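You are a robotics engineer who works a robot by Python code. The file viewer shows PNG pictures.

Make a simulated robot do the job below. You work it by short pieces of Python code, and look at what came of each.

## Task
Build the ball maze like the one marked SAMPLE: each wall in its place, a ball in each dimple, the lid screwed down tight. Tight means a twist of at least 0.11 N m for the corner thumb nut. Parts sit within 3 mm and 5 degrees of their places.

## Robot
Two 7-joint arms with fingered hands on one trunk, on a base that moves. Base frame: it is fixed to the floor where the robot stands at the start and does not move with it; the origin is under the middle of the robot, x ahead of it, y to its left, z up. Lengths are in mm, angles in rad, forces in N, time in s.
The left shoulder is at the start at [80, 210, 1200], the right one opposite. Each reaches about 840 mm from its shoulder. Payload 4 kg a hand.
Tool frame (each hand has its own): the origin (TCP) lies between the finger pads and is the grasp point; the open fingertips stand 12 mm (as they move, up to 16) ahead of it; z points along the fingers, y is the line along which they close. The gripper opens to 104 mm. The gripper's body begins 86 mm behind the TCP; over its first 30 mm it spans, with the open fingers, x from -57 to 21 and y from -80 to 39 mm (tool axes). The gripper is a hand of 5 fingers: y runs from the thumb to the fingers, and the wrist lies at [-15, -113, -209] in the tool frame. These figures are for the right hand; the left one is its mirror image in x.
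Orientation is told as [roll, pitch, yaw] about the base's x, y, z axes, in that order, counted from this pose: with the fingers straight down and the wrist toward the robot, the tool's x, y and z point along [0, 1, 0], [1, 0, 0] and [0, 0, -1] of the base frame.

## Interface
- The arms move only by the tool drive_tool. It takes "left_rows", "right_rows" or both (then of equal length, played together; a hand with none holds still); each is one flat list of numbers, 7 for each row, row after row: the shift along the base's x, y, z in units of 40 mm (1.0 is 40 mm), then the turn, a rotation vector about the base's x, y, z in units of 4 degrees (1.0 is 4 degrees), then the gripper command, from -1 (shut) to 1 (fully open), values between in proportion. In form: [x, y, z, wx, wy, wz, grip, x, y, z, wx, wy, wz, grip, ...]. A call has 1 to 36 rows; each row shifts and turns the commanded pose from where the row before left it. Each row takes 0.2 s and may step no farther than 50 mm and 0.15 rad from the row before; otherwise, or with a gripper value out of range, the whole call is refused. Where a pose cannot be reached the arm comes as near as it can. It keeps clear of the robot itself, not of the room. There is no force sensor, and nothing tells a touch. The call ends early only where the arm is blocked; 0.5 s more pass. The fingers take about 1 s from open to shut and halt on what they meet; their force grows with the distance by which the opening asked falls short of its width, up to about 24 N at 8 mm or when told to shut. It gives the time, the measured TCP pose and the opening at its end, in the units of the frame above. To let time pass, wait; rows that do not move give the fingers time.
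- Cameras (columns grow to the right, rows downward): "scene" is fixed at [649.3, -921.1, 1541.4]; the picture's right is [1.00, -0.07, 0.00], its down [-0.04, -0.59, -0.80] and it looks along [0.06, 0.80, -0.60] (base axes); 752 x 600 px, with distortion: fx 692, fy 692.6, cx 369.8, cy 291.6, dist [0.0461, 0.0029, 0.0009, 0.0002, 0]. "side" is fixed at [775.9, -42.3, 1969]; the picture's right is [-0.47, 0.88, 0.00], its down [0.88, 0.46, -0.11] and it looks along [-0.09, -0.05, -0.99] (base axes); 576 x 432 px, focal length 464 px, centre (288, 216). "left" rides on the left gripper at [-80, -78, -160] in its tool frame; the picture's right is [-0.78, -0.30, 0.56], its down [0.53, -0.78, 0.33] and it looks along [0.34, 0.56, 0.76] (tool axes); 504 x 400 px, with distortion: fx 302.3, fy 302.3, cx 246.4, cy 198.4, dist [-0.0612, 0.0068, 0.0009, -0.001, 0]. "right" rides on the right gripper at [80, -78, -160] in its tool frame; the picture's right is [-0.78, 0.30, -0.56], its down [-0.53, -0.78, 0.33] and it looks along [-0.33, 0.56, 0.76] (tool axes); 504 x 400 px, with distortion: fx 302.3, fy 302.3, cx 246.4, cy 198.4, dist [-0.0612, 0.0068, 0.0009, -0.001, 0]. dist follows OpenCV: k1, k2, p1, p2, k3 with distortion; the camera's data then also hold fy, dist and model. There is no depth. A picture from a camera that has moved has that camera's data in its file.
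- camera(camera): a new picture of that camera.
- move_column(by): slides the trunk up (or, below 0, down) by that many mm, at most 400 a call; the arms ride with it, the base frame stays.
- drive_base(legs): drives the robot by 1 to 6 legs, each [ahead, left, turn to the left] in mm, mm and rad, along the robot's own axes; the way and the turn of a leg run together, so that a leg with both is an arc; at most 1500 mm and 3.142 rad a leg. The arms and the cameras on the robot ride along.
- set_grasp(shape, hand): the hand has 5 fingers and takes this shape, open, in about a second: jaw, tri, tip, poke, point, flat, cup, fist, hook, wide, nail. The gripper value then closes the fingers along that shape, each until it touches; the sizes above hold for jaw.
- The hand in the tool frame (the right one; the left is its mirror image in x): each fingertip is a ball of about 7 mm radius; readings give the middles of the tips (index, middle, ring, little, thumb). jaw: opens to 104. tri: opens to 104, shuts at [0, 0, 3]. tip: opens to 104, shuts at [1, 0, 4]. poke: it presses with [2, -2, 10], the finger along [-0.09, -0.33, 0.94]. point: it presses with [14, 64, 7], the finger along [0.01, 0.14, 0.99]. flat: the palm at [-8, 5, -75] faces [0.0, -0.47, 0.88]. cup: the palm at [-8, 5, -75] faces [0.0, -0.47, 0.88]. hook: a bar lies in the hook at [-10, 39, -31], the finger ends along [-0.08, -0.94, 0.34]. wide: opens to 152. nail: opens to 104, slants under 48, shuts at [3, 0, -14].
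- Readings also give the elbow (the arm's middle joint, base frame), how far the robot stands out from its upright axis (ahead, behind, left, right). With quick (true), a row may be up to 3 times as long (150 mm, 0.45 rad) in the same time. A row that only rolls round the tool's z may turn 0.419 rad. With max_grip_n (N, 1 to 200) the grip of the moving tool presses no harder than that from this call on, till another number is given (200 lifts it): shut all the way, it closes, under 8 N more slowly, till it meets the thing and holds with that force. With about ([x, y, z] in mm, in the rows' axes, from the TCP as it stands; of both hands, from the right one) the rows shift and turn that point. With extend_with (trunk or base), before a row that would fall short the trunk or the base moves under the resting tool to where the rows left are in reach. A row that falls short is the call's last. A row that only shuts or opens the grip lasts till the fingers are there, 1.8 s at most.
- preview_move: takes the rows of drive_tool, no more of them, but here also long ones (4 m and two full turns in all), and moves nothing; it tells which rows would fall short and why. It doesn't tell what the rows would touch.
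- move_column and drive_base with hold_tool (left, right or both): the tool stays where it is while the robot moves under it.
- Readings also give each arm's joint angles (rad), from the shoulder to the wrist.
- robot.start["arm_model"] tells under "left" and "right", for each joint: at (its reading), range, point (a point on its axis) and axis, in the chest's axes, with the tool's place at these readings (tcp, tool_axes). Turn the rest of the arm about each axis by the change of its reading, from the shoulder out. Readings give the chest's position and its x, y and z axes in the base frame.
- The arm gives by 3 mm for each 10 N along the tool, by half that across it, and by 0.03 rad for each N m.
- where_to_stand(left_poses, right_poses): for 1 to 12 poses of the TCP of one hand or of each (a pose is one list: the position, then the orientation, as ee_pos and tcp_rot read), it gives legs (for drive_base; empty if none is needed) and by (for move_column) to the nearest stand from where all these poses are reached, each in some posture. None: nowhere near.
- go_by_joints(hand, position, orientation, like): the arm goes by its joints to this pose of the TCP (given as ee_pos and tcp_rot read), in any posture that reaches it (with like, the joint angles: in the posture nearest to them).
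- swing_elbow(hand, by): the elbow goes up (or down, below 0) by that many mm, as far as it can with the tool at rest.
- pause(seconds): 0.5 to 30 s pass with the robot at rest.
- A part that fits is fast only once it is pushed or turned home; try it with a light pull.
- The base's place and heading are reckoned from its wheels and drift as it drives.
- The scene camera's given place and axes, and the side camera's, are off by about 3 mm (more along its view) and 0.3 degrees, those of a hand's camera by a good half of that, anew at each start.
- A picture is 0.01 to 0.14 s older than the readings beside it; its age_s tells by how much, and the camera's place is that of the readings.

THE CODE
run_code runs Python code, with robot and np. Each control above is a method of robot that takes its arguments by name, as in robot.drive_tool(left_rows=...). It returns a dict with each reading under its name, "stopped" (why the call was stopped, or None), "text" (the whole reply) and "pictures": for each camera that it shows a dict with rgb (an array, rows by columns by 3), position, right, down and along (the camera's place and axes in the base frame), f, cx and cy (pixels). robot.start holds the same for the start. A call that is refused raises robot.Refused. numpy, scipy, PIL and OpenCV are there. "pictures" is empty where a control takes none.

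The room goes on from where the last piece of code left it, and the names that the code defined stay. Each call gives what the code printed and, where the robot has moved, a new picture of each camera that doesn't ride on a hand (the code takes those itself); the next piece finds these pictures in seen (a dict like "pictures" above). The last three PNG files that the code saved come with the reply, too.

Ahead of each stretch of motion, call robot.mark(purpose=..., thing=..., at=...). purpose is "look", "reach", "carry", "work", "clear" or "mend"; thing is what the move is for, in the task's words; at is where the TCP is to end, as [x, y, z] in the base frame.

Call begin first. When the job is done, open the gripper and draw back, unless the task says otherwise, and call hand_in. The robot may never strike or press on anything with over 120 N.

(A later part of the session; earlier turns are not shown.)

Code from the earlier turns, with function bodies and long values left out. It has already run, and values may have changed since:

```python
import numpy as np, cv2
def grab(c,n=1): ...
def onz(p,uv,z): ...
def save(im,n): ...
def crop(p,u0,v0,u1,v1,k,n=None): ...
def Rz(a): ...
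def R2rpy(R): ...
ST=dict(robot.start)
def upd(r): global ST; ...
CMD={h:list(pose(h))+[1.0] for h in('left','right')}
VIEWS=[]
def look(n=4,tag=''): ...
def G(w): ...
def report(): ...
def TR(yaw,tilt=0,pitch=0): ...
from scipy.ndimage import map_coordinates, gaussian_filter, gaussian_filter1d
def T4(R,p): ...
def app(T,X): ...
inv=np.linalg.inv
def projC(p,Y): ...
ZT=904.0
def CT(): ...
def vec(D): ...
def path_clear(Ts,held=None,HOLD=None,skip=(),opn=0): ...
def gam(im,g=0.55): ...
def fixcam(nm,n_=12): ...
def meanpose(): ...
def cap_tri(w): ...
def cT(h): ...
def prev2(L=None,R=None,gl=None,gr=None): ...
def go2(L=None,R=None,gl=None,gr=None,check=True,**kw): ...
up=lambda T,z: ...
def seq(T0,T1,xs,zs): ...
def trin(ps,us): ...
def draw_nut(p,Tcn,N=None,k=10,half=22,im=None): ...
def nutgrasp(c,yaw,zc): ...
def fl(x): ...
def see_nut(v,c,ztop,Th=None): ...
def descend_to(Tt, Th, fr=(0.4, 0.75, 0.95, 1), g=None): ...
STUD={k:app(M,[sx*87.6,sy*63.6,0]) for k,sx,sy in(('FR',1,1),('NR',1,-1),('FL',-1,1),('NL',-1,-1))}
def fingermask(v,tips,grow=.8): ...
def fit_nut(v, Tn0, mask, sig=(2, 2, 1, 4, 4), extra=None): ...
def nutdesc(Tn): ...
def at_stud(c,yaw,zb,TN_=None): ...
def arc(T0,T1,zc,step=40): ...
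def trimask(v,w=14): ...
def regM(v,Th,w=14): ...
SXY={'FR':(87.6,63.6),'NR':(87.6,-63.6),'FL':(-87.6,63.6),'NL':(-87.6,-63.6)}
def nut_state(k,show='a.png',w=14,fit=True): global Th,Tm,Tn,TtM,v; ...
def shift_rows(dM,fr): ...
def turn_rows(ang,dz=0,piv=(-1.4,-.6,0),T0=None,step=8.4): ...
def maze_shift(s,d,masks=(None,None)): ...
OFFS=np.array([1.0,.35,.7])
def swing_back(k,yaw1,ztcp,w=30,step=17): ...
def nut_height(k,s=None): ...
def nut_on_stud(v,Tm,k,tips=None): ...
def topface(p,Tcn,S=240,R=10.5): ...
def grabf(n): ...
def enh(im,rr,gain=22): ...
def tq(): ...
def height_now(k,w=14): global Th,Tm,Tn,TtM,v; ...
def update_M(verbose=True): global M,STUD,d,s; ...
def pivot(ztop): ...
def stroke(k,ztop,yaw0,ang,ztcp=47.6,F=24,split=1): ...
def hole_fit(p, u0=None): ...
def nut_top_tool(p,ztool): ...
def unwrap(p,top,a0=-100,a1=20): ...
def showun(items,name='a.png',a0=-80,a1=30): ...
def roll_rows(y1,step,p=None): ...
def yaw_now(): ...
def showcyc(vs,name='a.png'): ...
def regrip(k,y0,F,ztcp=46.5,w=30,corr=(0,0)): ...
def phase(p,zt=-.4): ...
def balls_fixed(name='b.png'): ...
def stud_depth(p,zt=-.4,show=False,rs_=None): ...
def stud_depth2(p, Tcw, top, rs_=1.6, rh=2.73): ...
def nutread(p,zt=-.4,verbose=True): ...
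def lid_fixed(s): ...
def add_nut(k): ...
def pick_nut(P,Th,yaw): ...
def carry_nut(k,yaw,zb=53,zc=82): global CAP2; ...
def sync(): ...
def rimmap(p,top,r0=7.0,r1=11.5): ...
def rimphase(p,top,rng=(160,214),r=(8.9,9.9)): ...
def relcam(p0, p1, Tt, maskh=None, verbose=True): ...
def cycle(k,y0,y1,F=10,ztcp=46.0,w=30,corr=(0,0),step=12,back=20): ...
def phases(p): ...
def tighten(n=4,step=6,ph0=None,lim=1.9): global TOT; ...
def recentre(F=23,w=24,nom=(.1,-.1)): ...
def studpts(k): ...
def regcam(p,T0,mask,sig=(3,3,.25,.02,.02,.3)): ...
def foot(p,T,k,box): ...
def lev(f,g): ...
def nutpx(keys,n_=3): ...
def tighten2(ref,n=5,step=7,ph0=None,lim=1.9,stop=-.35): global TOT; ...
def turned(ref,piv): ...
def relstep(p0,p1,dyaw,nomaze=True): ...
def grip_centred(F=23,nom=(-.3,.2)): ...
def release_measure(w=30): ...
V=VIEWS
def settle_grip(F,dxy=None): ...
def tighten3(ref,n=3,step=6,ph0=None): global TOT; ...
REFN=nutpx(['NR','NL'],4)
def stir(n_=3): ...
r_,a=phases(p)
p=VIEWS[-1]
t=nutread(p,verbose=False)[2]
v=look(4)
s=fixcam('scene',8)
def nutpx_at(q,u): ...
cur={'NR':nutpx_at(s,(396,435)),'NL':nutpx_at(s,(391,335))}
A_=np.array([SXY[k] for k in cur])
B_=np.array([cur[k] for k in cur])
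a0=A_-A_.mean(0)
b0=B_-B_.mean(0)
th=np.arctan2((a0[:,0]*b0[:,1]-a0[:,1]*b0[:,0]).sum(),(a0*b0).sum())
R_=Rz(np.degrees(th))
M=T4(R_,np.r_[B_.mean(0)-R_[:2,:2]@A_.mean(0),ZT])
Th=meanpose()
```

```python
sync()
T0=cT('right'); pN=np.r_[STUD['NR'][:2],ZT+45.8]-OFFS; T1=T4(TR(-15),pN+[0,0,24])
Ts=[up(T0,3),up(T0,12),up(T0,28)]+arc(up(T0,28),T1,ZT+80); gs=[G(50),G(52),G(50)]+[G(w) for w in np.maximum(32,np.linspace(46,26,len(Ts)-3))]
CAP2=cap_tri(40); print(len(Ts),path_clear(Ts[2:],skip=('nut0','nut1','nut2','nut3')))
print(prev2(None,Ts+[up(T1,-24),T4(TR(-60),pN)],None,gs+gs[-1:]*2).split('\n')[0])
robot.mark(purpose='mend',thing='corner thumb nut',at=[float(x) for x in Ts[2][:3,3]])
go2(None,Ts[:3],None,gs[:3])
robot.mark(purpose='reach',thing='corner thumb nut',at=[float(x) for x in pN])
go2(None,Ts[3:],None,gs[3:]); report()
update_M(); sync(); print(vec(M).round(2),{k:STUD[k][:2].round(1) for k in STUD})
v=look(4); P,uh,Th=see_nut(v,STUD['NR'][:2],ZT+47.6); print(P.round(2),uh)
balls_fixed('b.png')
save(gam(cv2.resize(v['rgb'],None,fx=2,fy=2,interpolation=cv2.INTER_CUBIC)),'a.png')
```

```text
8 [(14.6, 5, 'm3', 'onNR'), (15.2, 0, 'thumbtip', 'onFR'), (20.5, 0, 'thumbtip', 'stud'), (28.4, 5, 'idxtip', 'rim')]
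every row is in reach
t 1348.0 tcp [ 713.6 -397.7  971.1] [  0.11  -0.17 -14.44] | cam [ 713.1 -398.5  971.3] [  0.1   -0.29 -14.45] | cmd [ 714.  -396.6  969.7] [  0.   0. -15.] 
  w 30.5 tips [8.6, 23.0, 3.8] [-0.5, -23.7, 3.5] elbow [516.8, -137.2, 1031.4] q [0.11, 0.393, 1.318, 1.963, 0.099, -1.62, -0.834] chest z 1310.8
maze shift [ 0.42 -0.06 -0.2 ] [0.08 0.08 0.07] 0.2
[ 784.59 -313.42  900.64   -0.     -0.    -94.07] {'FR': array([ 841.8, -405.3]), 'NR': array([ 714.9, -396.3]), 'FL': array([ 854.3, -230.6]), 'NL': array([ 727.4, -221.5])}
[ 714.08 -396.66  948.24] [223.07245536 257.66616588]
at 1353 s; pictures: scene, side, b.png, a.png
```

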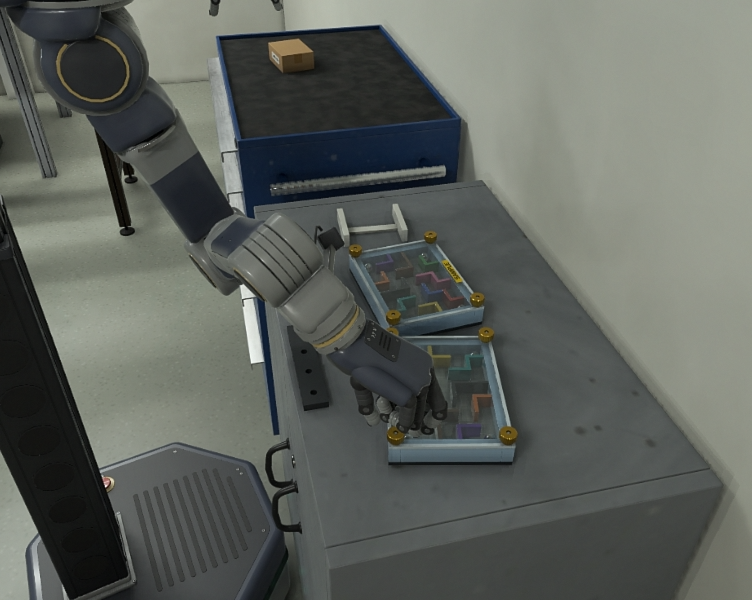

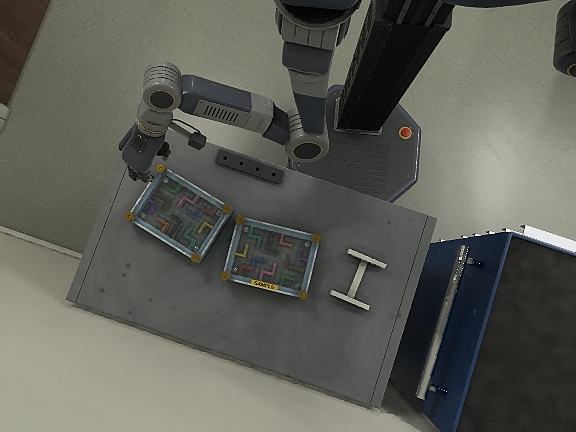

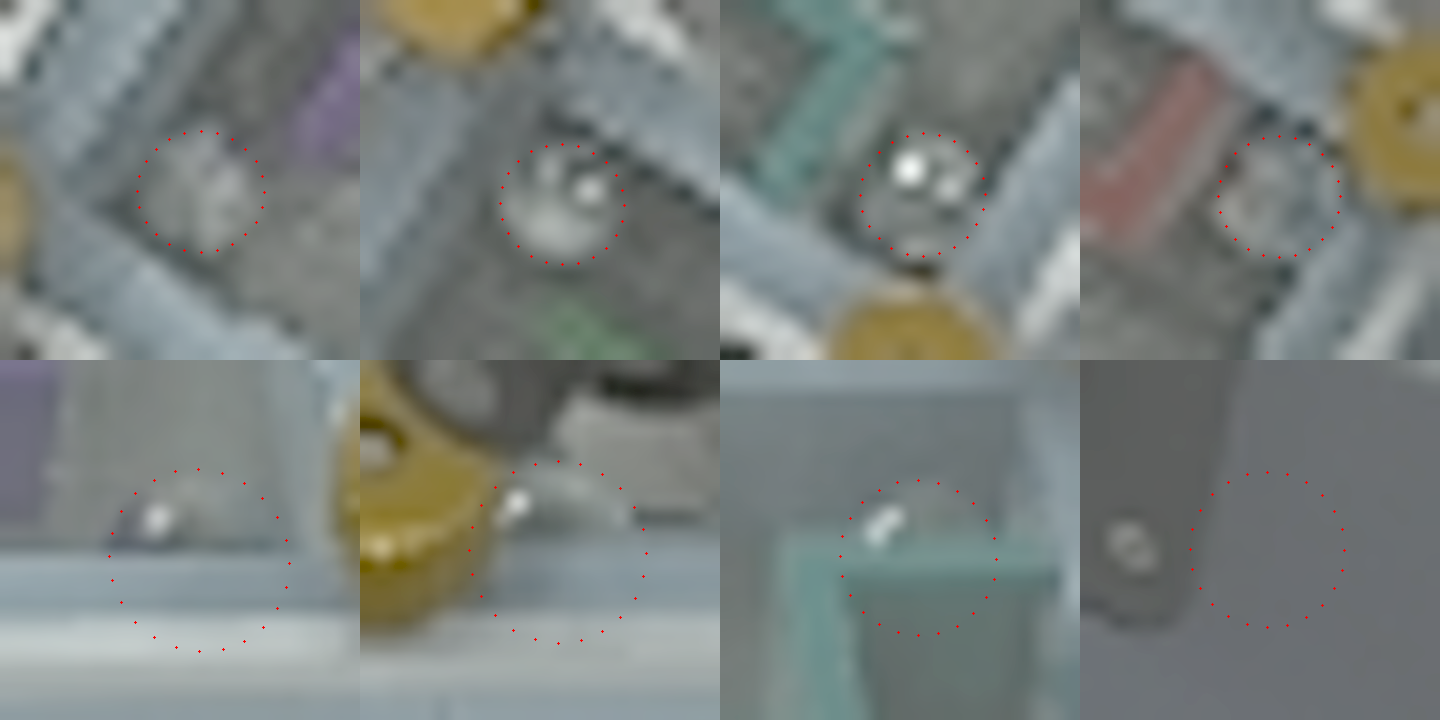

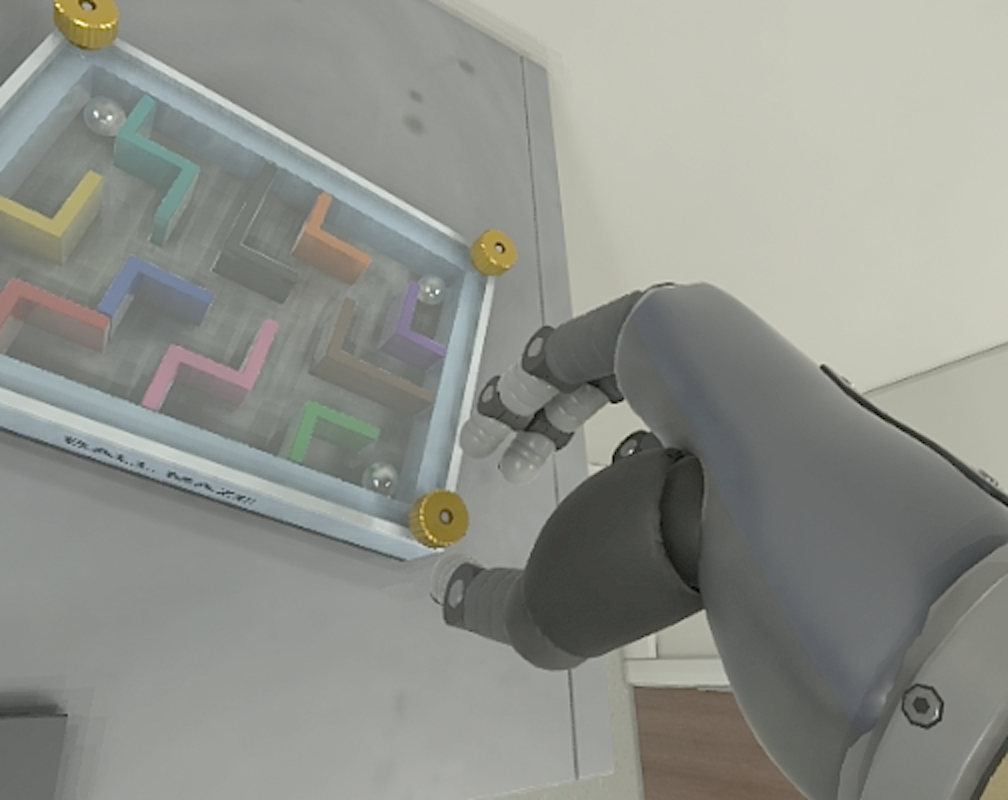

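```python
TG=T4(TR(-15),[P[0],P[1],ZT+46.8]); TG[:3,3]+=TG[:3,:3]@np.array([0,.4,0]); T1=cT('right').copy(); T1[:3,3]+=TG[:3,3]-Th[:3,3]
go2(None,seq(cT('right'),T1,[.7,1,1,1],[.3,.68,.93,1]),None,[G(32),G(30),G(27),G(27)]); report()
p0=look(4); r_,a=phases(p0)
save(gam(crop(p0,195,200,295,300,8)),'a.png')
```

```text
t 1356.5 tcp [ 713.4 -394.7  947.7] [  0.11  -0.29 -14.44] | cam [ 715.5 -396.6  947.5] [  0.    -0.24 -14.37] | cmd [ 715.  -395.3  946. ] [  0.   0. -15.] 
  w 25.7 tips [9.1, 20.4, 4.6] [-0.3, -19.8, 2.5] elbow [497.5, -132.7, 1026.6] q [0.009, 0.33, 1.401, 1.925, 0.145, -1.531, -0.817] chest z 1311.1
  yaw -14.4  depth 0.81  knurl in hand 9.9  in room 11.0  amp 0.001 [-0.3   0.03]
     rim 2.3 4.7
at 1357 s; pictures: scene, side, a.png
```

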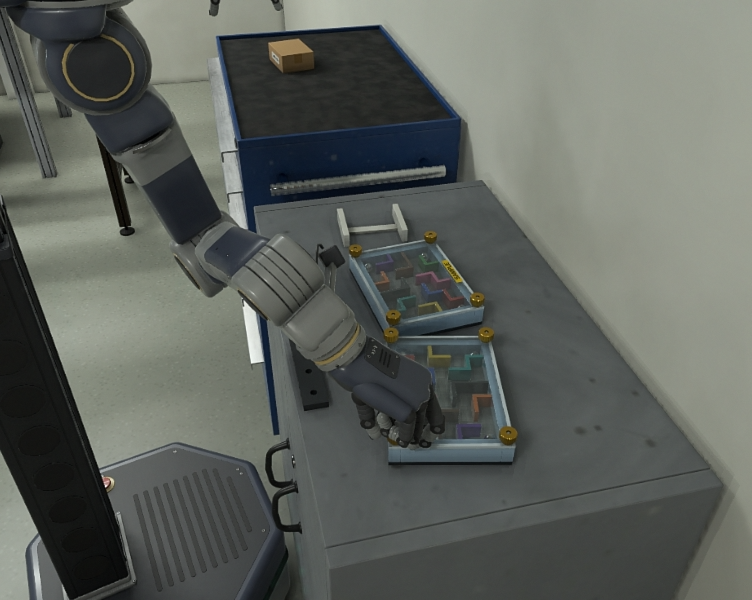

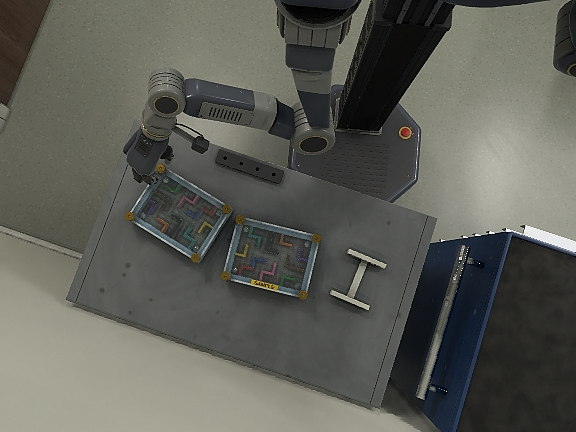

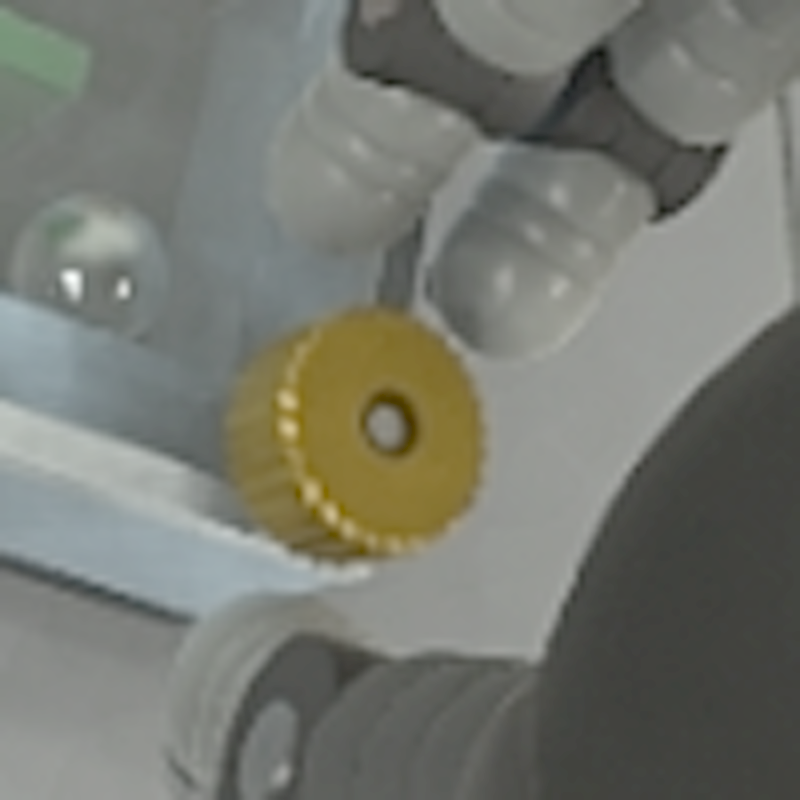

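```python
robot.mark(purpose='work',thing='corner thumb nut',at=[float(x) for x in CMD['right'][0]])
PIV='NR'; REFN=nutpx(['FR','FL'],4)
go2(None,[cT('right')],None,[-1],check=False,max_grip_n=22); w0=ST['right_grip_width']; tq()
pa=grab('right',1); got=[]
if 8.5<w0<13.5:
    p_=CMD['right'][0]+[0,0,-.3]
    go2(None,[T4(TR(y),p_) for y in(-20,-29,-38,-43)],check=False); w1=ST['right_grip_width']; tq()
    got=[grab('right',1) for i in range(2)]; Th=meanpose()
go2(None,[cT('right')],None,[G(28)],check=False); tq(); pU=look(4); turned(REFN,None)
save(gam(np.hstack([crop(q,195,200,295,300,4) for q in [pa]+got+[pU]])),'a.png')
for q in got: relcam2(q,pU,Th)
phases(pU)
```

```text
t 1359.8 yaw cmd -15.0 lag 0.64 tcp-cmd [-1.3 -0.7  1.6] w 12.6 [[9.4, 11.8, 4.4], [-10.9, 12.4, 2.4], [-0.9, -13.4, 1.6]]
t 1361.4 yaw cmd -43.0 lag 0.55 tcp-cmd [ 0.8  0.7 -0.2] w 11.2 [[8.5, 9.9, 3.9], [-9.4, 13.2, 3.5], [-2.0, -13.5, 2.4]]
t 1363.6 yaw cmd -43.0 lag 0.54 tcp-cmd [-1.1 -1.1  1.8] w 29.2 [[8.5, 21.7, 3.7], [-8.8, 20.5, 3.1], [-1.1, -22.0, 3.0]]
     maze turned -0.00 deg {'FR': [0.0, -0.0], 'FL': [0.0, 0.0]}
move mm [-0.9  -1.62 -0.57] turn deg [-0.151  0.1   -0.006] n 78568 far 15893 -> torque 0.004
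move mm [-0.78 -1.68 -0.65] turn deg [-0.153  0.124 -0.01 ] n 79051 far 16200 -> torque 0.006
  yaw -42.5  depth 0.81  knurl in hand 4.0  in room 6.5  amp 0.018 [0.25 0.43]
     rim 5.4 3.6
at 1365 s; pictures: scene, side, a.png
```

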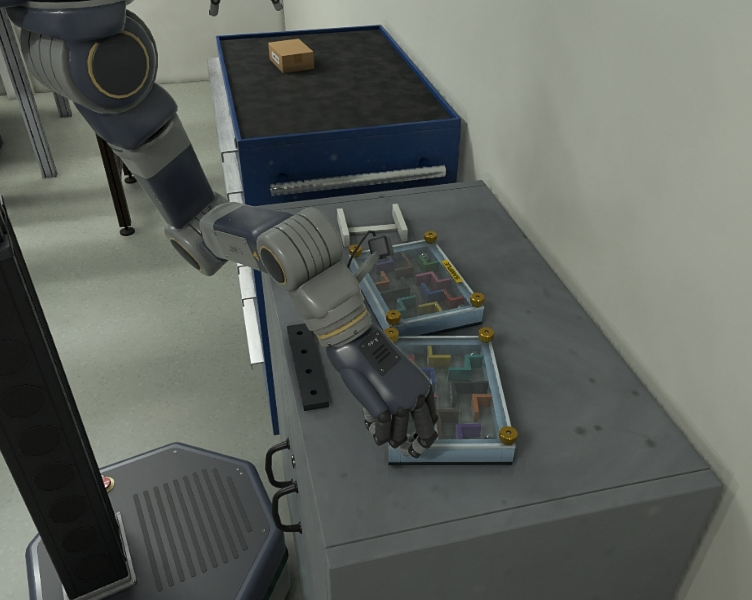

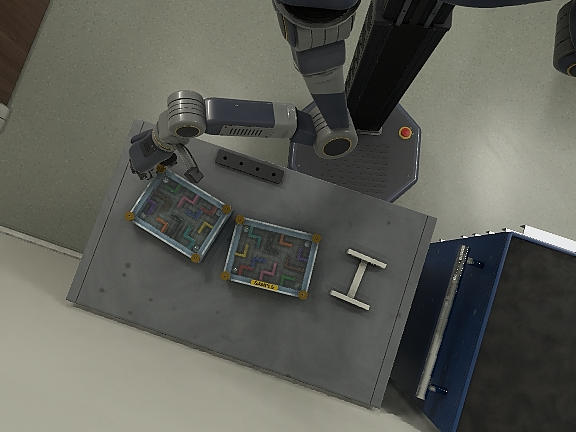

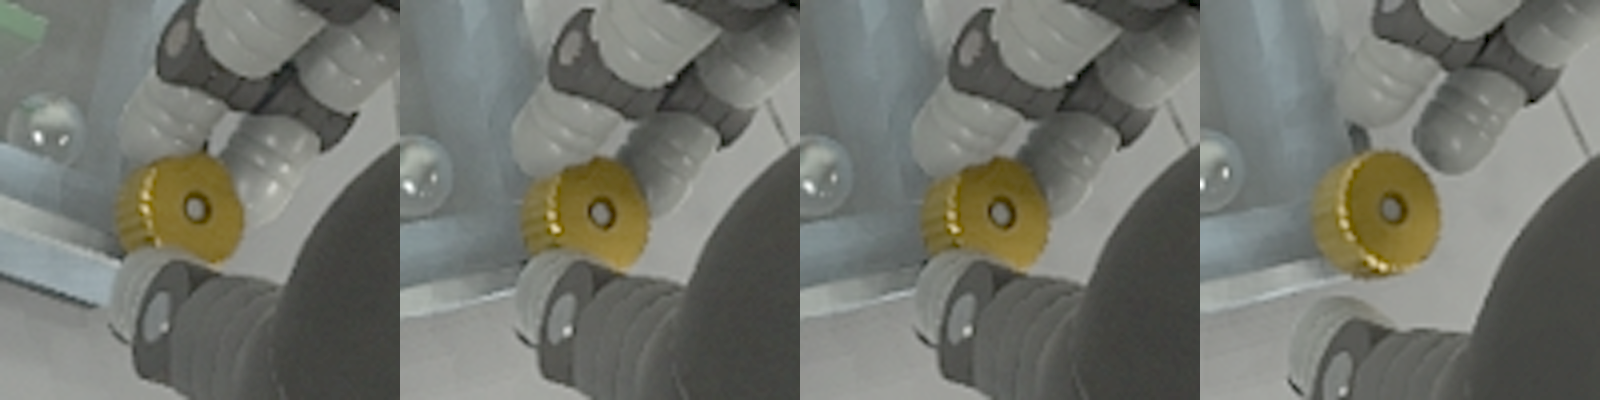

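```python
def track(p,ref,box,R=9):
    g=lambda q:np.log(q['rgb'].astype(np.float32).mean(2)+8); K=4
    hp=lambda a:cv2.resize(gaussian_filter(a,.6)-gaussian_filter(a,3),None,fx=K,fy=K,interpolation=cv2.INTER_CUBIC)
    a,b=hp(g(ref)),hp(g(p)); u0,v0,u1,v1=box; t=a[v0*K:v1*K,u0*K:u1*K]; r=cv2.matchTemplate(b[(v0-R)*K:(v1+R)*K,(u0-R)*K:(u1+R)*K],t,cv2.TM_CCOEFF_NORMED)
    j=np.unravel_index(r.argmax(),r.shape); return np.array([j[1]/K-R,j[0]/K-R]),r.max()
REFV=V[[i for i,p in enumerate(V) if abs(p['tcp'][0]-847.5)<.1 and abs(p['tcp'][1]+218.9)<.1][0]]
BOX={'th':(226,269,241,290),'idx':(232,204,247,220),'mid':(268,222,283,238)}; PT3={'th':(8,-24,-10),'idx':(16,20,-8),'mid':(-4,24,-8)}
im=crop(REFV,195,195,295,305,8).copy()
for b_ in BOX.values(): cv2.rectangle(im,((b_[0]-195)*8,(b_[1]-195)*8),((b_[2]-195)*8,(b_[3]-195)*8),(255,0,0),1)
save(gam(im),'a.png')
def defl(p):
    out={}
    for k in BOX:
        du,sc=track(p,REFV,BOX[k]); X=np.array(PT3[k],float); u=projC(p,app(inv(CT()),X)); J=np.array([projC(p,app(inv(CT()),X+e))-u for e in np.eye(3)[:2]]).T
        out[k]=(np.linalg.solve(J,du),sc)
    return out
i0=[i for i,p in enumerate(V) if p['w']<15 and abs(p['tcp'][0]-747.7)<2.5 and abs(p['tcp'][1]+407)<2.5][0]
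for i,p in list(enumerate(V))[i0:]+[(-1,dict(pa,w=12.6,R=TR(-15),tcp=np.r_[715,-395,0])),(-2,dict(got[1],w=11.2,R=TR(-43),tcp=np.r_[715,-395,0]))]:
    if p['w']>15 or (i>0 and p['tcp'][2]>950.5) or (i>0 and p['tcp'][2]<940): continue
    o=defl(p); st=min(STUD,key=lambda k:np.linalg.norm(STUD[k][:2]-p['tcp'][:2]))
    print(i,st,'%6.0f'%np.degrees(R2rpy(p['R']))[2],p['w'],' '.join('%s %5.1f %5.1f (%.1f)'%(k,*o[k][0],o[k][1]) for k in o),' twist %.1f'%((o['idx'][0][0]+o['mid'][0][0])/2-o['th'][0][0]))
```

```text
303 NR   -100 11.8 th   0.7  -2.5 (0.9) idx  -0.3   0.4 (0.8) mid   0.6  -0.8 (1.0)  twist -0.6
305 NR     70 13.1 th  -0.1  -3.3 (0.9) idx   0.3  -0.8 (0.9) mid   0.3  -0.4 (1.0)  twist 0.4
306 NR   -100 10.9 th   0.4  -3.4 (0.9) idx  -0.3  -0.8 (0.8) mid   1.1  -1.1 (1.0)  twist 0.1
308 NR     70 14.2 th  -0.2  -3.0 (0.9) idx  -0.4   1.1 (1.0) mid   1.0   0.4 (1.0)  twist 0.5
309 NR   -100 14.3 th  -0.1  -2.9 (0.9) idx  -0.6   1.0 (0.8) mid  -0.0  -0.0 (1.0)  twist -0.2
311 NR     70 14.9 th  -0.5  -4.7 (0.9) idx   0.4  -2.1 (0.9) mid   1.1   2.0 (0.9)  twist 1.3
312 NR   -100 13.6 th  -0.5  -3.3 (0.9) idx   0.3  -1.8 (0.8) mid   1.2   0.9 (1.0)  twist 1.2
314 NR     70 13.6 th  -0.2  -2.5 (0.9) idx   0.0  -0.4 (0.9) mid   0.4   1.0 (0.9)  twist 0.4
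315 NR   -100 12.0 th   0.1  -2.8 (0.9) idx   0.3  -0.8 (0.8) mid   1.5   0.5 (1.0)  twist 0.8
317 NR     70 13.0 th  -0.5  -2.5 (0.9) idx  -0.2  -0.1 (0.9) mid   0.3   0.8 (0.9)  twist 0.5
318 NR   -100 13.3 th  -0.2  -2.5 (0.9) idx   0.3   0.2 (0.8) mid   0.2   0.5 (1.0)  twist 0.4
320 NR     70 10.4 th   0.3  -1.4 (0.9) idx  -0.3   1.2 (1.0) mid   0.4  -0.7 (0.9)  twist -0.3
321 NR    -20 10.6 th  -0.5  -0.7 (0.9) idx   0.3   0.6 (0.9) mid   0.8  -0.3 (1.0)  twist 1.0
322 NR    -25 10.8 th  -1.4  -0.9 (0.9) idx   0.1   0.3 (0.9) mid   2.0   0.2 (0.9)  twist 2.5
323 NR    -30 11.5 th   0.7  -0.8 (0.9) idx  -0.7   1.4 (0.9) mid   1.1  -0.1 (1.0)  twist -0.5
324 NR    -30 10.3 th   0.4  -0.2 (0.9) idx   0.5   0.3 (0.9) mid   0.5  -0.3 (1.0)  twist 0.1
325 NR    -36 10.7 th   0.0  -0.3 (1.0) idx  -0.0   1.0 (0.9) mid   1.5  -0.1 (1.0)  twist 0.7
326 NR    -41 12.3 th   0.4  -0.3 (0.9) idx  -0.4   1.5 (0.9) mid   1.9  -0.2 (0.9)  twist 0.4
327 NR    -48 11.2 th   0.5  -0.4 (1.0) idx  -0.3   1.2 (0.9) mid   2.2  -0.1 (0.9)  twist 0.4
328 NR    -54 11.2 th   0.5  -0.4 (1.0) idx  -0.2   1.1 (0.9) mid   2.2  -0.1 (0.9)  twist 0.5
329 NR    -60 9.8 th  -0.4  -0.1 (0.9) idx   1.1   0.1 (0.9) mid   2.0  -0.0 (0.9)  twist 1.9
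330 NR    -66 9.8 th   1.5  -0.3 (1.0) idx  -0.1   0.8 (0.9) mid   1.2  -1.0 (0.9)  twist -0.9
331 NR    -72 10.2 th   0.8  -0.2 (0.9) idx  -0.1   0.7 (0.8) mid   1.3  -0.8 (0.9)  twist -0.2
332 NR    -78 10.2 th   0.6  -0.3 (0.9) idx  -0.1   0.8 (0.8) mid   1.3  -0.8 (1.0)  twist 0.0
341 NL     70 11.4 th  -0.2  -3.1 (0.9) idx  -1.0  -2.5 (0.9) mid   0.0  -0.6 (0.9)  twist -0.3
342 NL   -100 9.7 th  -0.4  -2.7 (0.9) idx   0.2  -3.7 (0.8) mid   0.4  -0.7 (1.0)  twist 0.7
344 NL   -100 12.3 th  -0.6  -3.2 (0.9) idx  -0.2  -1.1 (0.9) mid  -0.5  -1.3 (1.0)  twist 0.3
346 NL   -100 10.8 th   0.2  -2.4 (0.9) idx   0.2  -1.1 (0.9) mid   1.0  -0.2 (1.0)  twist 0.4
348 NL   -100 11.8 th   0.7  -1.7 (0.9) idx   0.1   0.7 (0.9) mid   0.5  -0.3 (1.0)  twist -0.4
350 NL   -100 12.6 th   0.2  -1.6 (0.9) idx  -0.5   0.7 (0.9) mid  -0.1   0.3 (1.0)  twist -0.5
352 NL   -100 12.8 th   0.6  -0.7 (0.9) idx  -0.7   1.3 (0.9) mid   0.7   1.4 (1.0)  twist -0.6
354 NL     70 10.2 th  -0.2  -0.5 (0.9) idx  -0.8   0.1 (0.9) mid   2.4  -0.1 (0.9)  twist 1.0
355 NL     -9 10.2 th   0.6   0.5 (0.9) idx   1.3   0.3 (0.9) mid   0.5  -1.7 (0.9)  twist 0.4
357 NL     60 10.5 th  -0.1  -0.6 (0.9) idx   0.1  -1.3 (0.9) mid  -0.5   0.3 (0.9)  twist -0.2
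358 NL     53 9.4 th  -0.0   0.3 (0.9) idx   0.4  -1.6 (0.9) mid  -0.2   0.6 (1.0)  twist 0.1
359 NL     47 9.6 th  -0.9   0.3 (0.9) idx  -0.5  -1.3 (0.9) mid   0.8   1.1 (1.0)  twist 1.1
361 NL     46 12.8 th  -0.1  -4.1 (0.9) idx   0.0  -0.4 (0.9) mid   0.8  -0.7 (0.9)  twist 0.5
362 NL     40 10.2 th  -1.1  -0.9 (0.9) idx   0.0  -1.0 (1.0) mid   0.1  -0.4 (1.0)  twist 1.1
363 NL     34 10.1 th  -0.9  -0.8 (0.9) idx   0.2  -1.0 (0.9) mid   0.2  -0.6 (0.9)  twist 1.1
364 NL     28 10.1 th  -0.4  -0.4 (0.9) idx   0.2  -1.0 (1.0) mid   0.2  -0.6 (0.9)  twist 0.6
365 NL     22 10.1 th  -0.3  -0.8 (0.9) idx   0.2  -1.0 (0.9) mid   0.2  -0.7 (1.0)  twist 0.5
366 NL     16 9.5 th   0.1  -0.7 (0.9) idx   0.2  -1.0 (0.8) mid   2.3  -0.4 (0.9)  twist 1.2
367 NL      9 9.6 th   0.6  -0.7 (0.9) idx   0.2  -1.0 (0.9) mid   1.3  -0.8 (0.9)  twist 0.2
368 NL      1 9.6 th   0.5  -0.5 (0.9) idx   0.2  -1.0 (0.8) mid   1.3  -0.6 (0.9)  twist 0.3
369 NL     -6 9.6 th   0.2  -0.7 (0.9) idx   0.2  -1.0 (0.9) mid   1.3  -0.6 (0.9)  twist 0.5
370 NL    -12 9.4 th  -0.1  -0.3 (0.9) idx   1.2  -1.2 (0.9) mid   1.3  -0.8 (1.0)  twist 1.3
371 NL    -12 9.4 th   1.0  -0.0 (0.9) idx  -1.0   0.6 (0.9) mid   0.3  -1.8 (1.0)  twist -1.4
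381 FL     70 13.8 th  -1.0  -3.2 (1.0) idx  -0.7  -1.3 (1.0) mid   0.5   0.9 (0.9)  twist 0.9
382 FL    -99 12.8 th  -0.3  -2.9 (0.9) idx  -0.6  -1.6 (0.7) mid  -0.0  -0.0 (1.0)  twist 0.0
385 FL   -100 13.2 th   0.0  -2.0 (0.9) idx  -0.5  -0.3 (0.8) mid   0.6   0.4 (1.0)  twist -0.0
387 FL   -100 10.9 th   0.2  -1.8 (0.9) idx  -0.4  -1.1 (0.8) mid   0.2   0.5 (1.0)  twist -0.3
389 FL   -100 12.5 th  -0.2  -1.9 (0.9) idx  -0.1  -0.7 (0.7) mid   0.4   1.2 (1.0)  twist 0.4
391 FL    -99 7.9 th  -0.5  -1.2 (0.9) idx   0.3  -2.4 (0.8) mid   0.9   0.1 (0.9)  twist 1.1
393 FL    -99 13.6 th  -0.3  -3.7 (0.9) idx  -0.8  -0.9 (0.7) mid   0.9  -1.2 (0.9)  twist 0.4
395 FL     50 9.5 th  -0.0  -0.0 (1.0) idx  -0.0  -0.0 (1.0) mid  -0.0  -0.0 (1.0)  twist 0.0
396 FL    -39 9.6 th  -1.0   0.5 (0.9) idx  -1.7   0.9 (0.9) mid   0.1   0.2 (0.9)  twist 0.2
397 FL    -47 9.6 th  -1.1   0.2 (0.9) idx  -1.7   0.9 (0.9) mid   0.1   0.2 (0.9)  twist 0.3
398 FL    -53 9.6 th  -1.2   0.4 (0.9) idx  -1.4   1.0 (0.9) mid   0.1   0.2 (0.9)  twist 0.5
399 FL    -60 9.8 th  -0.8   0.6 (0.9) idx  -1.4   1.0 (0.9) mid   1.5   0.5 (0.9)  twist 0.8
400 FL    -67 9.9 th  -0.8   0.7 (0.9) idx   0.4   0.1 (0.8) mid   0.2   0.5 (0.8)  twist 1.1
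401 FL    -74 8.3 th  -0.5   0.9 (0.8) idx   2.0   0.3 (0.9) mid  -0.1  -0.3 (0.9)  twist 1.4
402 FL    -81 10.3 th  -0.1   0.2 (0.9) idx  -0.3   1.4 (0.9) mid   0.1  -0.4 (0.9)  twist -0.0
403 FL    -89 9.5 th  -0.6   0.6 (0.9) idx   2.7  -0.4 (0.9) mid   0.1  -0.4 (0.9)  twist 2.0
404 FL    -95 9.7 th  -1.3   0.3 (0.9) idx  -1.6   1.6 (0.7) mid   0.9  -1.2 (0.9)  twist 0.9
408 FL    -64 6.3 th  -0.1   2.8 (0.9) idx   0.9  -1.4 (0.9) mid   0.3  -2.9 (0.9)  twist 0.7
409 FL    -69 0.2 th  -2.3   5.4 (0.3) idx  -4.8  -2.3 (0.3) mid   5.6  -6.6 (0.4)  twist 2.8
410 FL    -69 0.2 th  -2.3   5.6 (0.3) idx  -4.8  -2.4 (0.3) mid   5.6   2.0 (0.4)  twist 2.7
413 FR    -19 12.1 th   0.5  -0.5 (1.0) idx  -0.0   0.4 (0.9) mid   2.0   0.6 (0.9)  twist 0.5
414 FR    -25 11.3 th  -1.1  -0.1 (0.9) idx   0.2   0.1 (0.9) mid   0.1   0.8 (1.0)  twist 1.2
415 FR    -31 11.2 th  -0.7  -0.1 (1.0) idx   1.1  -0.3 (0.9) mid   0.4   0.4 (1.0)  twist 1.5
416 FR    -37 11.4 th   0.0  -0.3 (0.9) idx  -1.0   0.5 (0.9) mid   1.3   0.6 (0.9)  twist 0.1
417 FR    -43 11.5 th  -1.3  -0.1 (1.0) idx  -1.1   0.3 (0.9) mid   1.4   0.9 (0.9)  twist 1.5
418 FR    -48 11.2 th  -0.1  -0.1 (1.0) idx   0.2   0.1 (0.9) mid   1.2   0.3 (0.9)  twist 0.8
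419 FR    -48 11.2 th   0.7  -5.9 (0.3) idx  -3.0  -3.0 (0.8) mid   0.3  -4.3 (0.8)  twist -2.1
-1 NR    -15 12.6 th  -1.0  -0.6 (0.9) idx  -0.1   0.3 (0.9) mid  -0.6   0.8 (1.0)  twist 0.6
-2 NR    -43 11.2 th  -1.7  -0.4 (0.9) idx   0.3  -1.8 (0.9) mid  -0.3   1.2 (0.9)  twist 1.8
at 1365 s; pictures: a.png
```

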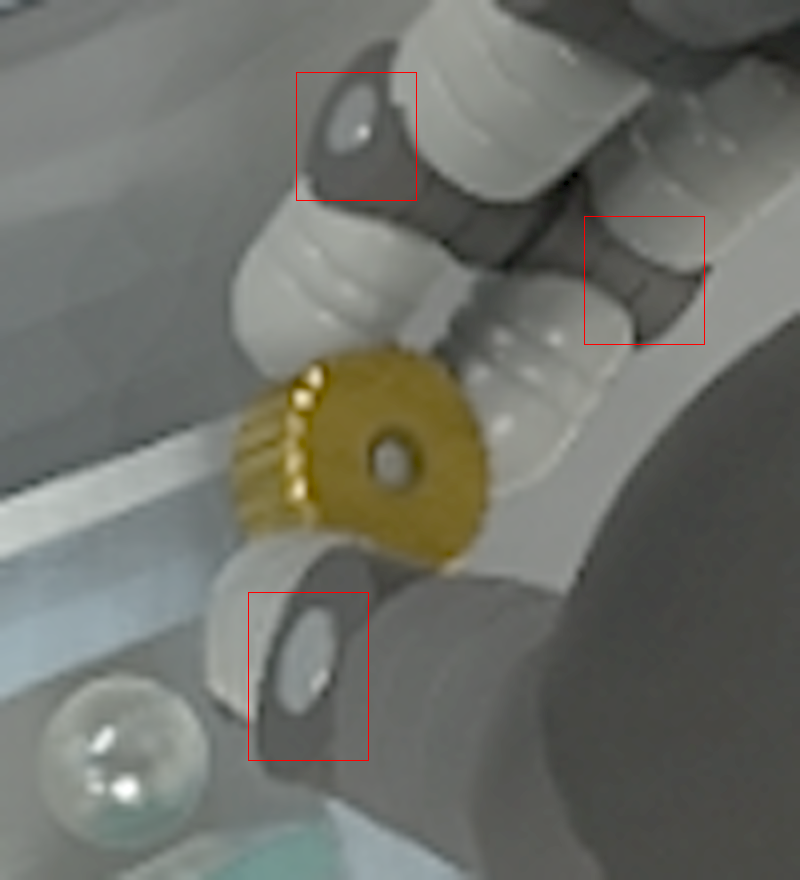

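```python
def goto_nut(k,y0,wid=32):
    global v,P,Th,CAP2
    T0=cT('right'); pN=np.r_[STUD[k][:2],ZT+45.8]-OFFS; T1=T4(TR(y0),pN+[0,0,24])
    Ts=[up(T0,7),up(T0,24)]+arc(up(T0,24),T1,ZT+80); gs=[G(28),G(28)]+[G(wid)]*(len(Ts)-2)
    CAP2=cap_tri(wid); pc=path_clear(Ts[1:],skip=('nut0','nut1','nut2','nut3')); print(len(Ts),pc); assert pc[0][0]>8
    robot.mark(purpose='reach',thing='corner thumb nut',at=[float(x) for x in pN])
    go2(None,Ts,None,gs); report()
    v=look(4); P,uh,Th=see_nut(v,STUD[k][:2],ZT+47.6); print(P.round(2),STUD[k].round(1)); assert np.linalg.norm(P[:2]-STUD[k][:2])<3.5
    TG=T4(TR(y0),[P[0],P[1],ZT+46.8]); TG[:3,3]+=TG[:3,:3]@np.array([0,.4,0]); T1=cT('right').copy(); T1[:3,3]+=TG[:3,3]-Th[:3,3]
    go2(None,seq(cT('right'),T1,[.7,1,1,1],[.3,.68,.93,1]),None,[G(32),G(30),G(27),G(27)]); report()
    p0=look(5); phases(p0); return p0
p0=goto_nut('FR',-32)
save(gam(crop(p0,195,200,295,300,8)),'a.png')
```

```text
6 [(12.4, 0, 'thumbtip', 'onNR'), (12.6, 4, 'm3', 'onFR'), (20.4, 0, 'm3', 'stud'), (28.4, 0, 'idxtip', 'rim')]
t 1366.5 tcp [ 842.4 -406.7  971.8] [  0.29   0.23 -31.57] | cam [ 842.3 -407.3  971. ] [  0.14   0.05 -31.52] | cmd [ 840.8 -405.7  969.7] [  0.   0. -32.] 
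  w 32.7 tips [8.7, 23.6, 4.5] [-0.4, -23.7, 2.4] elbow [596.0, -117.8, 1080.0] q [0.11, 0.717, 1.161, 1.614, -0.398, -1.292, -0.457] chest z 1309.6
[ 842.63 -405.44  948.24] [ 841.8 -405.3  900.6]
t 1368.6 tcp [ 840.2 -405.4  946.1] [  0.17   0.06 -31.57] | cam [ 841.7 -406.6  946.3] [  0.25  -0.06 -31.5 ] | cmd [ 841.6 -404.4  945.9] [  0.   0. -32.] 
  w 29.5 tips [9.7, 20.0, 2.9] [0.3, -20.9, 2.1] elbow [579.1, -114.9, 1068.6] q [0.087, 0.665, 1.187, 1.58, -0.36, -1.223, -0.436] chest z 1309.6
  yaw -31.6  depth 0.78  knurl in hand 11.5  in room 3.0  amp 0.033 [-0.42  0.96]
     rim 6.6 4.5
at 1369 s; pictures: scene, side, a.png
```

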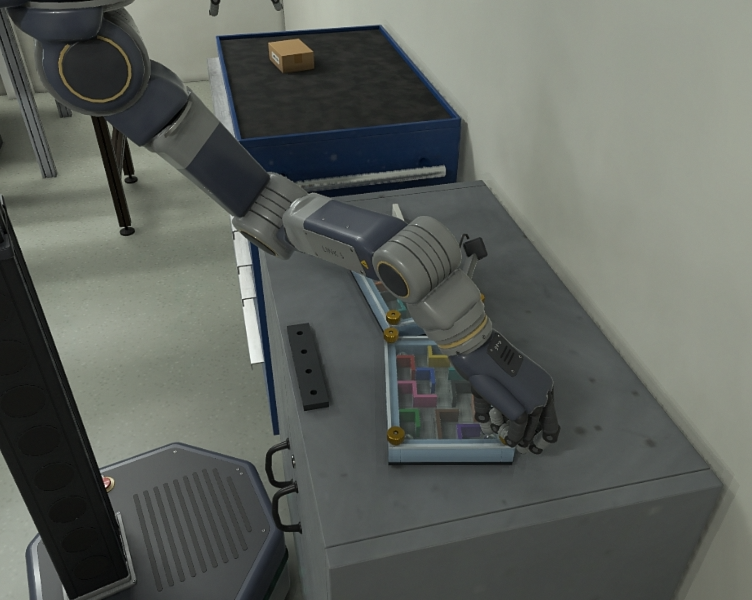

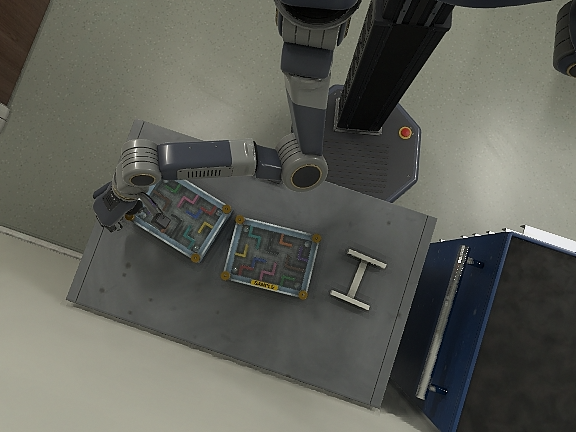

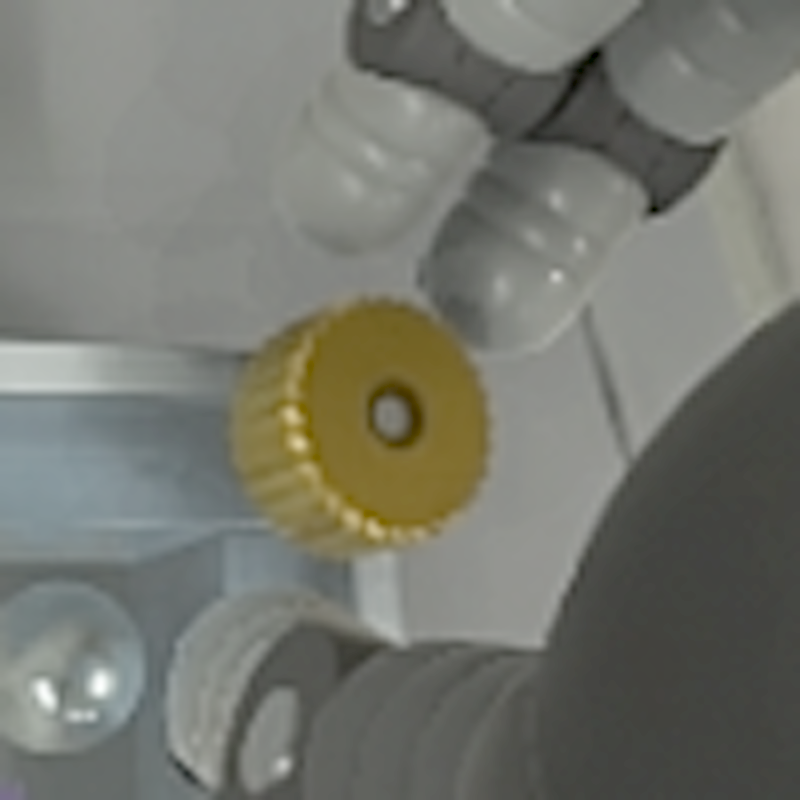

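```python
def short_twist(k,others,ang=20,F=22,dz=0):
    global PIV,REFN
    robot.mark(purpose='work',thing='corner thumb nut',at=[float(x) for x in CMD['right'][0]])
    PIV=k; REFN=nutpx(others,4); y0=yaw_now()
    if dz: go2(None,[up(cT('right'),dz)])
    go2(None,[cT('right')],None,[-1],check=False,max_grip_n=F); w0=ST['right_grip_width']; tq()
    pa=grab('right',1); got=[]
    if 8.5<w0<13.5:
        p_=CMD['right'][0]+[0,0,-.3]
        go2(None,[T4(TR(y0-ang*f),p_) for f in(.25,.75,1)],check=False); tq(); got=[grab('right',1)]
    go2(None,[cT('right')],None,[G(28)],check=False); tq(); pU=look(5); turned(REFN,None)
    save(gam(np.hstack([crop(q,195,200,295,300,5) for q in [pa]+got+[pU]])),'a.png')
    for q in [pa]+got:
        o=defl(q); print(' '.join('%s %5.1f %5.1f'%(k,*o[k][0]) for k in o),' twist %.1f'%((o['idx'][0][0]+o['mid'][0][0])/2-o['th'][0][0]))
    for q in got: relcam2(q,pU,meanpose())
    phases(pU); return pa,got,pU
res=short_twist('FR',['NR','NL'],20,22,dz=.9)
```

```text
t 1372.7 yaw cmd -32.0 lag 0.45 tcp-cmd [ 0.4 -0.5  0.6] w 10.3 [[9.4, 11.3, 4.6], [-9.3, 13.3, 4.3], [1.3, -13.1, 2.6]]
t 1374.0 yaw cmd -52.0 lag 0.83 tcp-cmd [ 0.3 -1.   0.9] w 9.6 [[8.7, 11.3, 4.2], [-9.3, 13.3, 4.3], [-2.1, -12.4, 2.4]]
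t 1375.8 yaw cmd -52.0 lag 0.42 tcp-cmd [ 0.1 -0.5  1.5] w 27.6 [[9.2, 20.8, 4.1], [-9.2, 20.9, 4.6], [-0.3, -21.7, 3.7]]
     maze turned 0.00 deg {'NR': [-0.1, -0.1], 'NL': [0.0, -0.0]}
th   0.3  -0.6 idx  -0.1  -0.3 mid   0.1  -0.3  twist -0.3
th  -2.9  -0.7 idx  -0.4  -1.1 mid   1.6   0.2  twist 3.5
move mm [-0.51 -0.54 -0.06] turn deg [-0.129  0.064 -0.425] n 69487 far 12439 -> torque 0.247
  yaw -51.7  depth 0.74  knurl in hand 4.2  in room 2.5  amp 0.056 [0.04 0.01]
     rim 7.2 3.2
at 1378 s; pictures: scene, side, a.png
```

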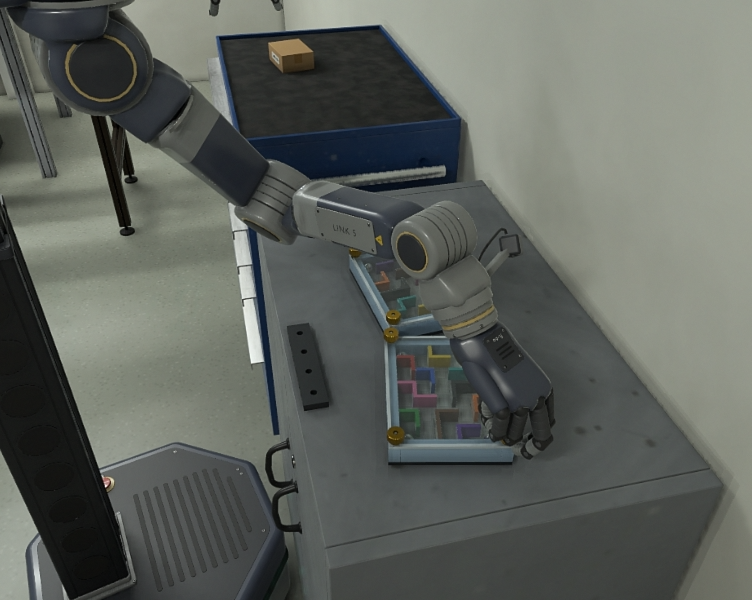

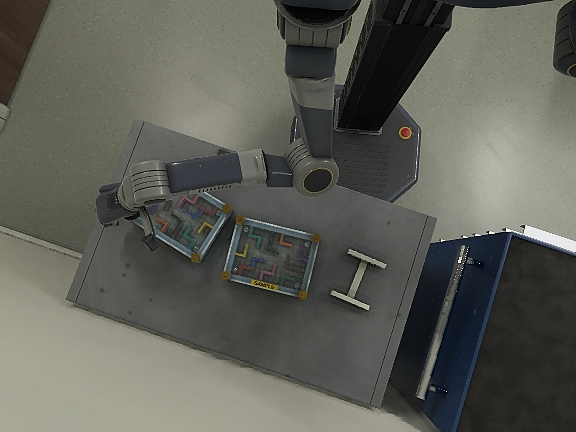

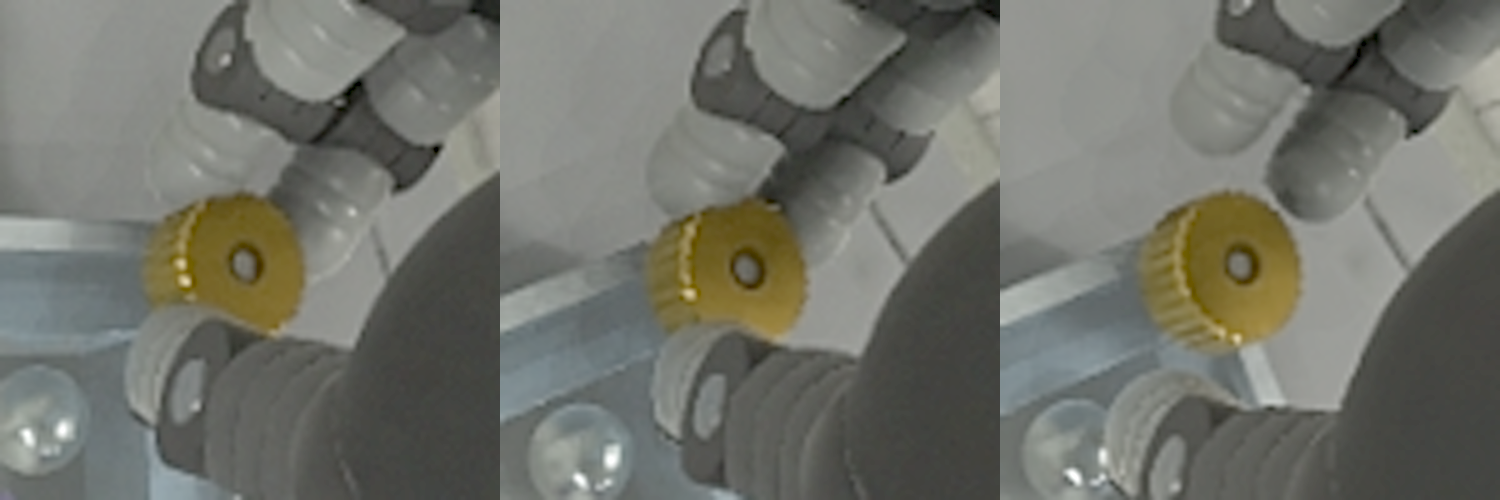

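```python
p0=goto_nut('FL',-56)
save(gam(crop(p0,195,200,295,300,8)),'a.png')
```

```text
7 [(12.2, 5, 'idxtip', 'onFL'), (13.2, 0, 'idxtip', 'onFR'), (20.4, 5, 'idxtip', 'stud'), (28.4, 5, 'm3', 'rim')]
t 1380.6 tcp [ 852.9 -228.9  968.2] [ -0.11   0.17 -55.41] | cam [ 852.8 -230.7  969.6] [ -0.18  -0.01 -55.41] | cmd [ 853.3 -230.9  969.7] [  0.   0. -56.] 
  w 31.1 tips [9.7, 23.2, 3.7] [0.4, -24.0, 3.4] elbow [520.1, -20.8, 1078.2] q [-0.532, 0.721, 1.199, 1.627, -1.03, -1.304, 0.555] chest z 1310.1
[ 855.35 -231.28  948.24] [ 854.3 -230.6  900.6]
t 1382.9 tcp [ 855.1 -231.7  949. ] [ -0.06   0.23 -55.23] | cam [ 854.8 -232.9  948.6] [ -0.08   0.14 -55.25] | cmd [ 855.9 -232.7  948.2] [  0.   0. -56.] 
  w 24.8 tips [8.2, 16.5, 2.3] [0.6, -17.3, 2.0] elbow [515.8, -26.2, 1074.9] q [-0.524, 0.688, 1.215, 1.583, -1.002, -1.262, 0.585] chest z 1309.5
  yaw -55.2  depth 0.73  knurl in hand 11.2  in room 13.1  amp 0.025 [ 1.5  -3.43]
     rim 0.9 4.1
at 1384 s; pictures: scene, side, a.png
```

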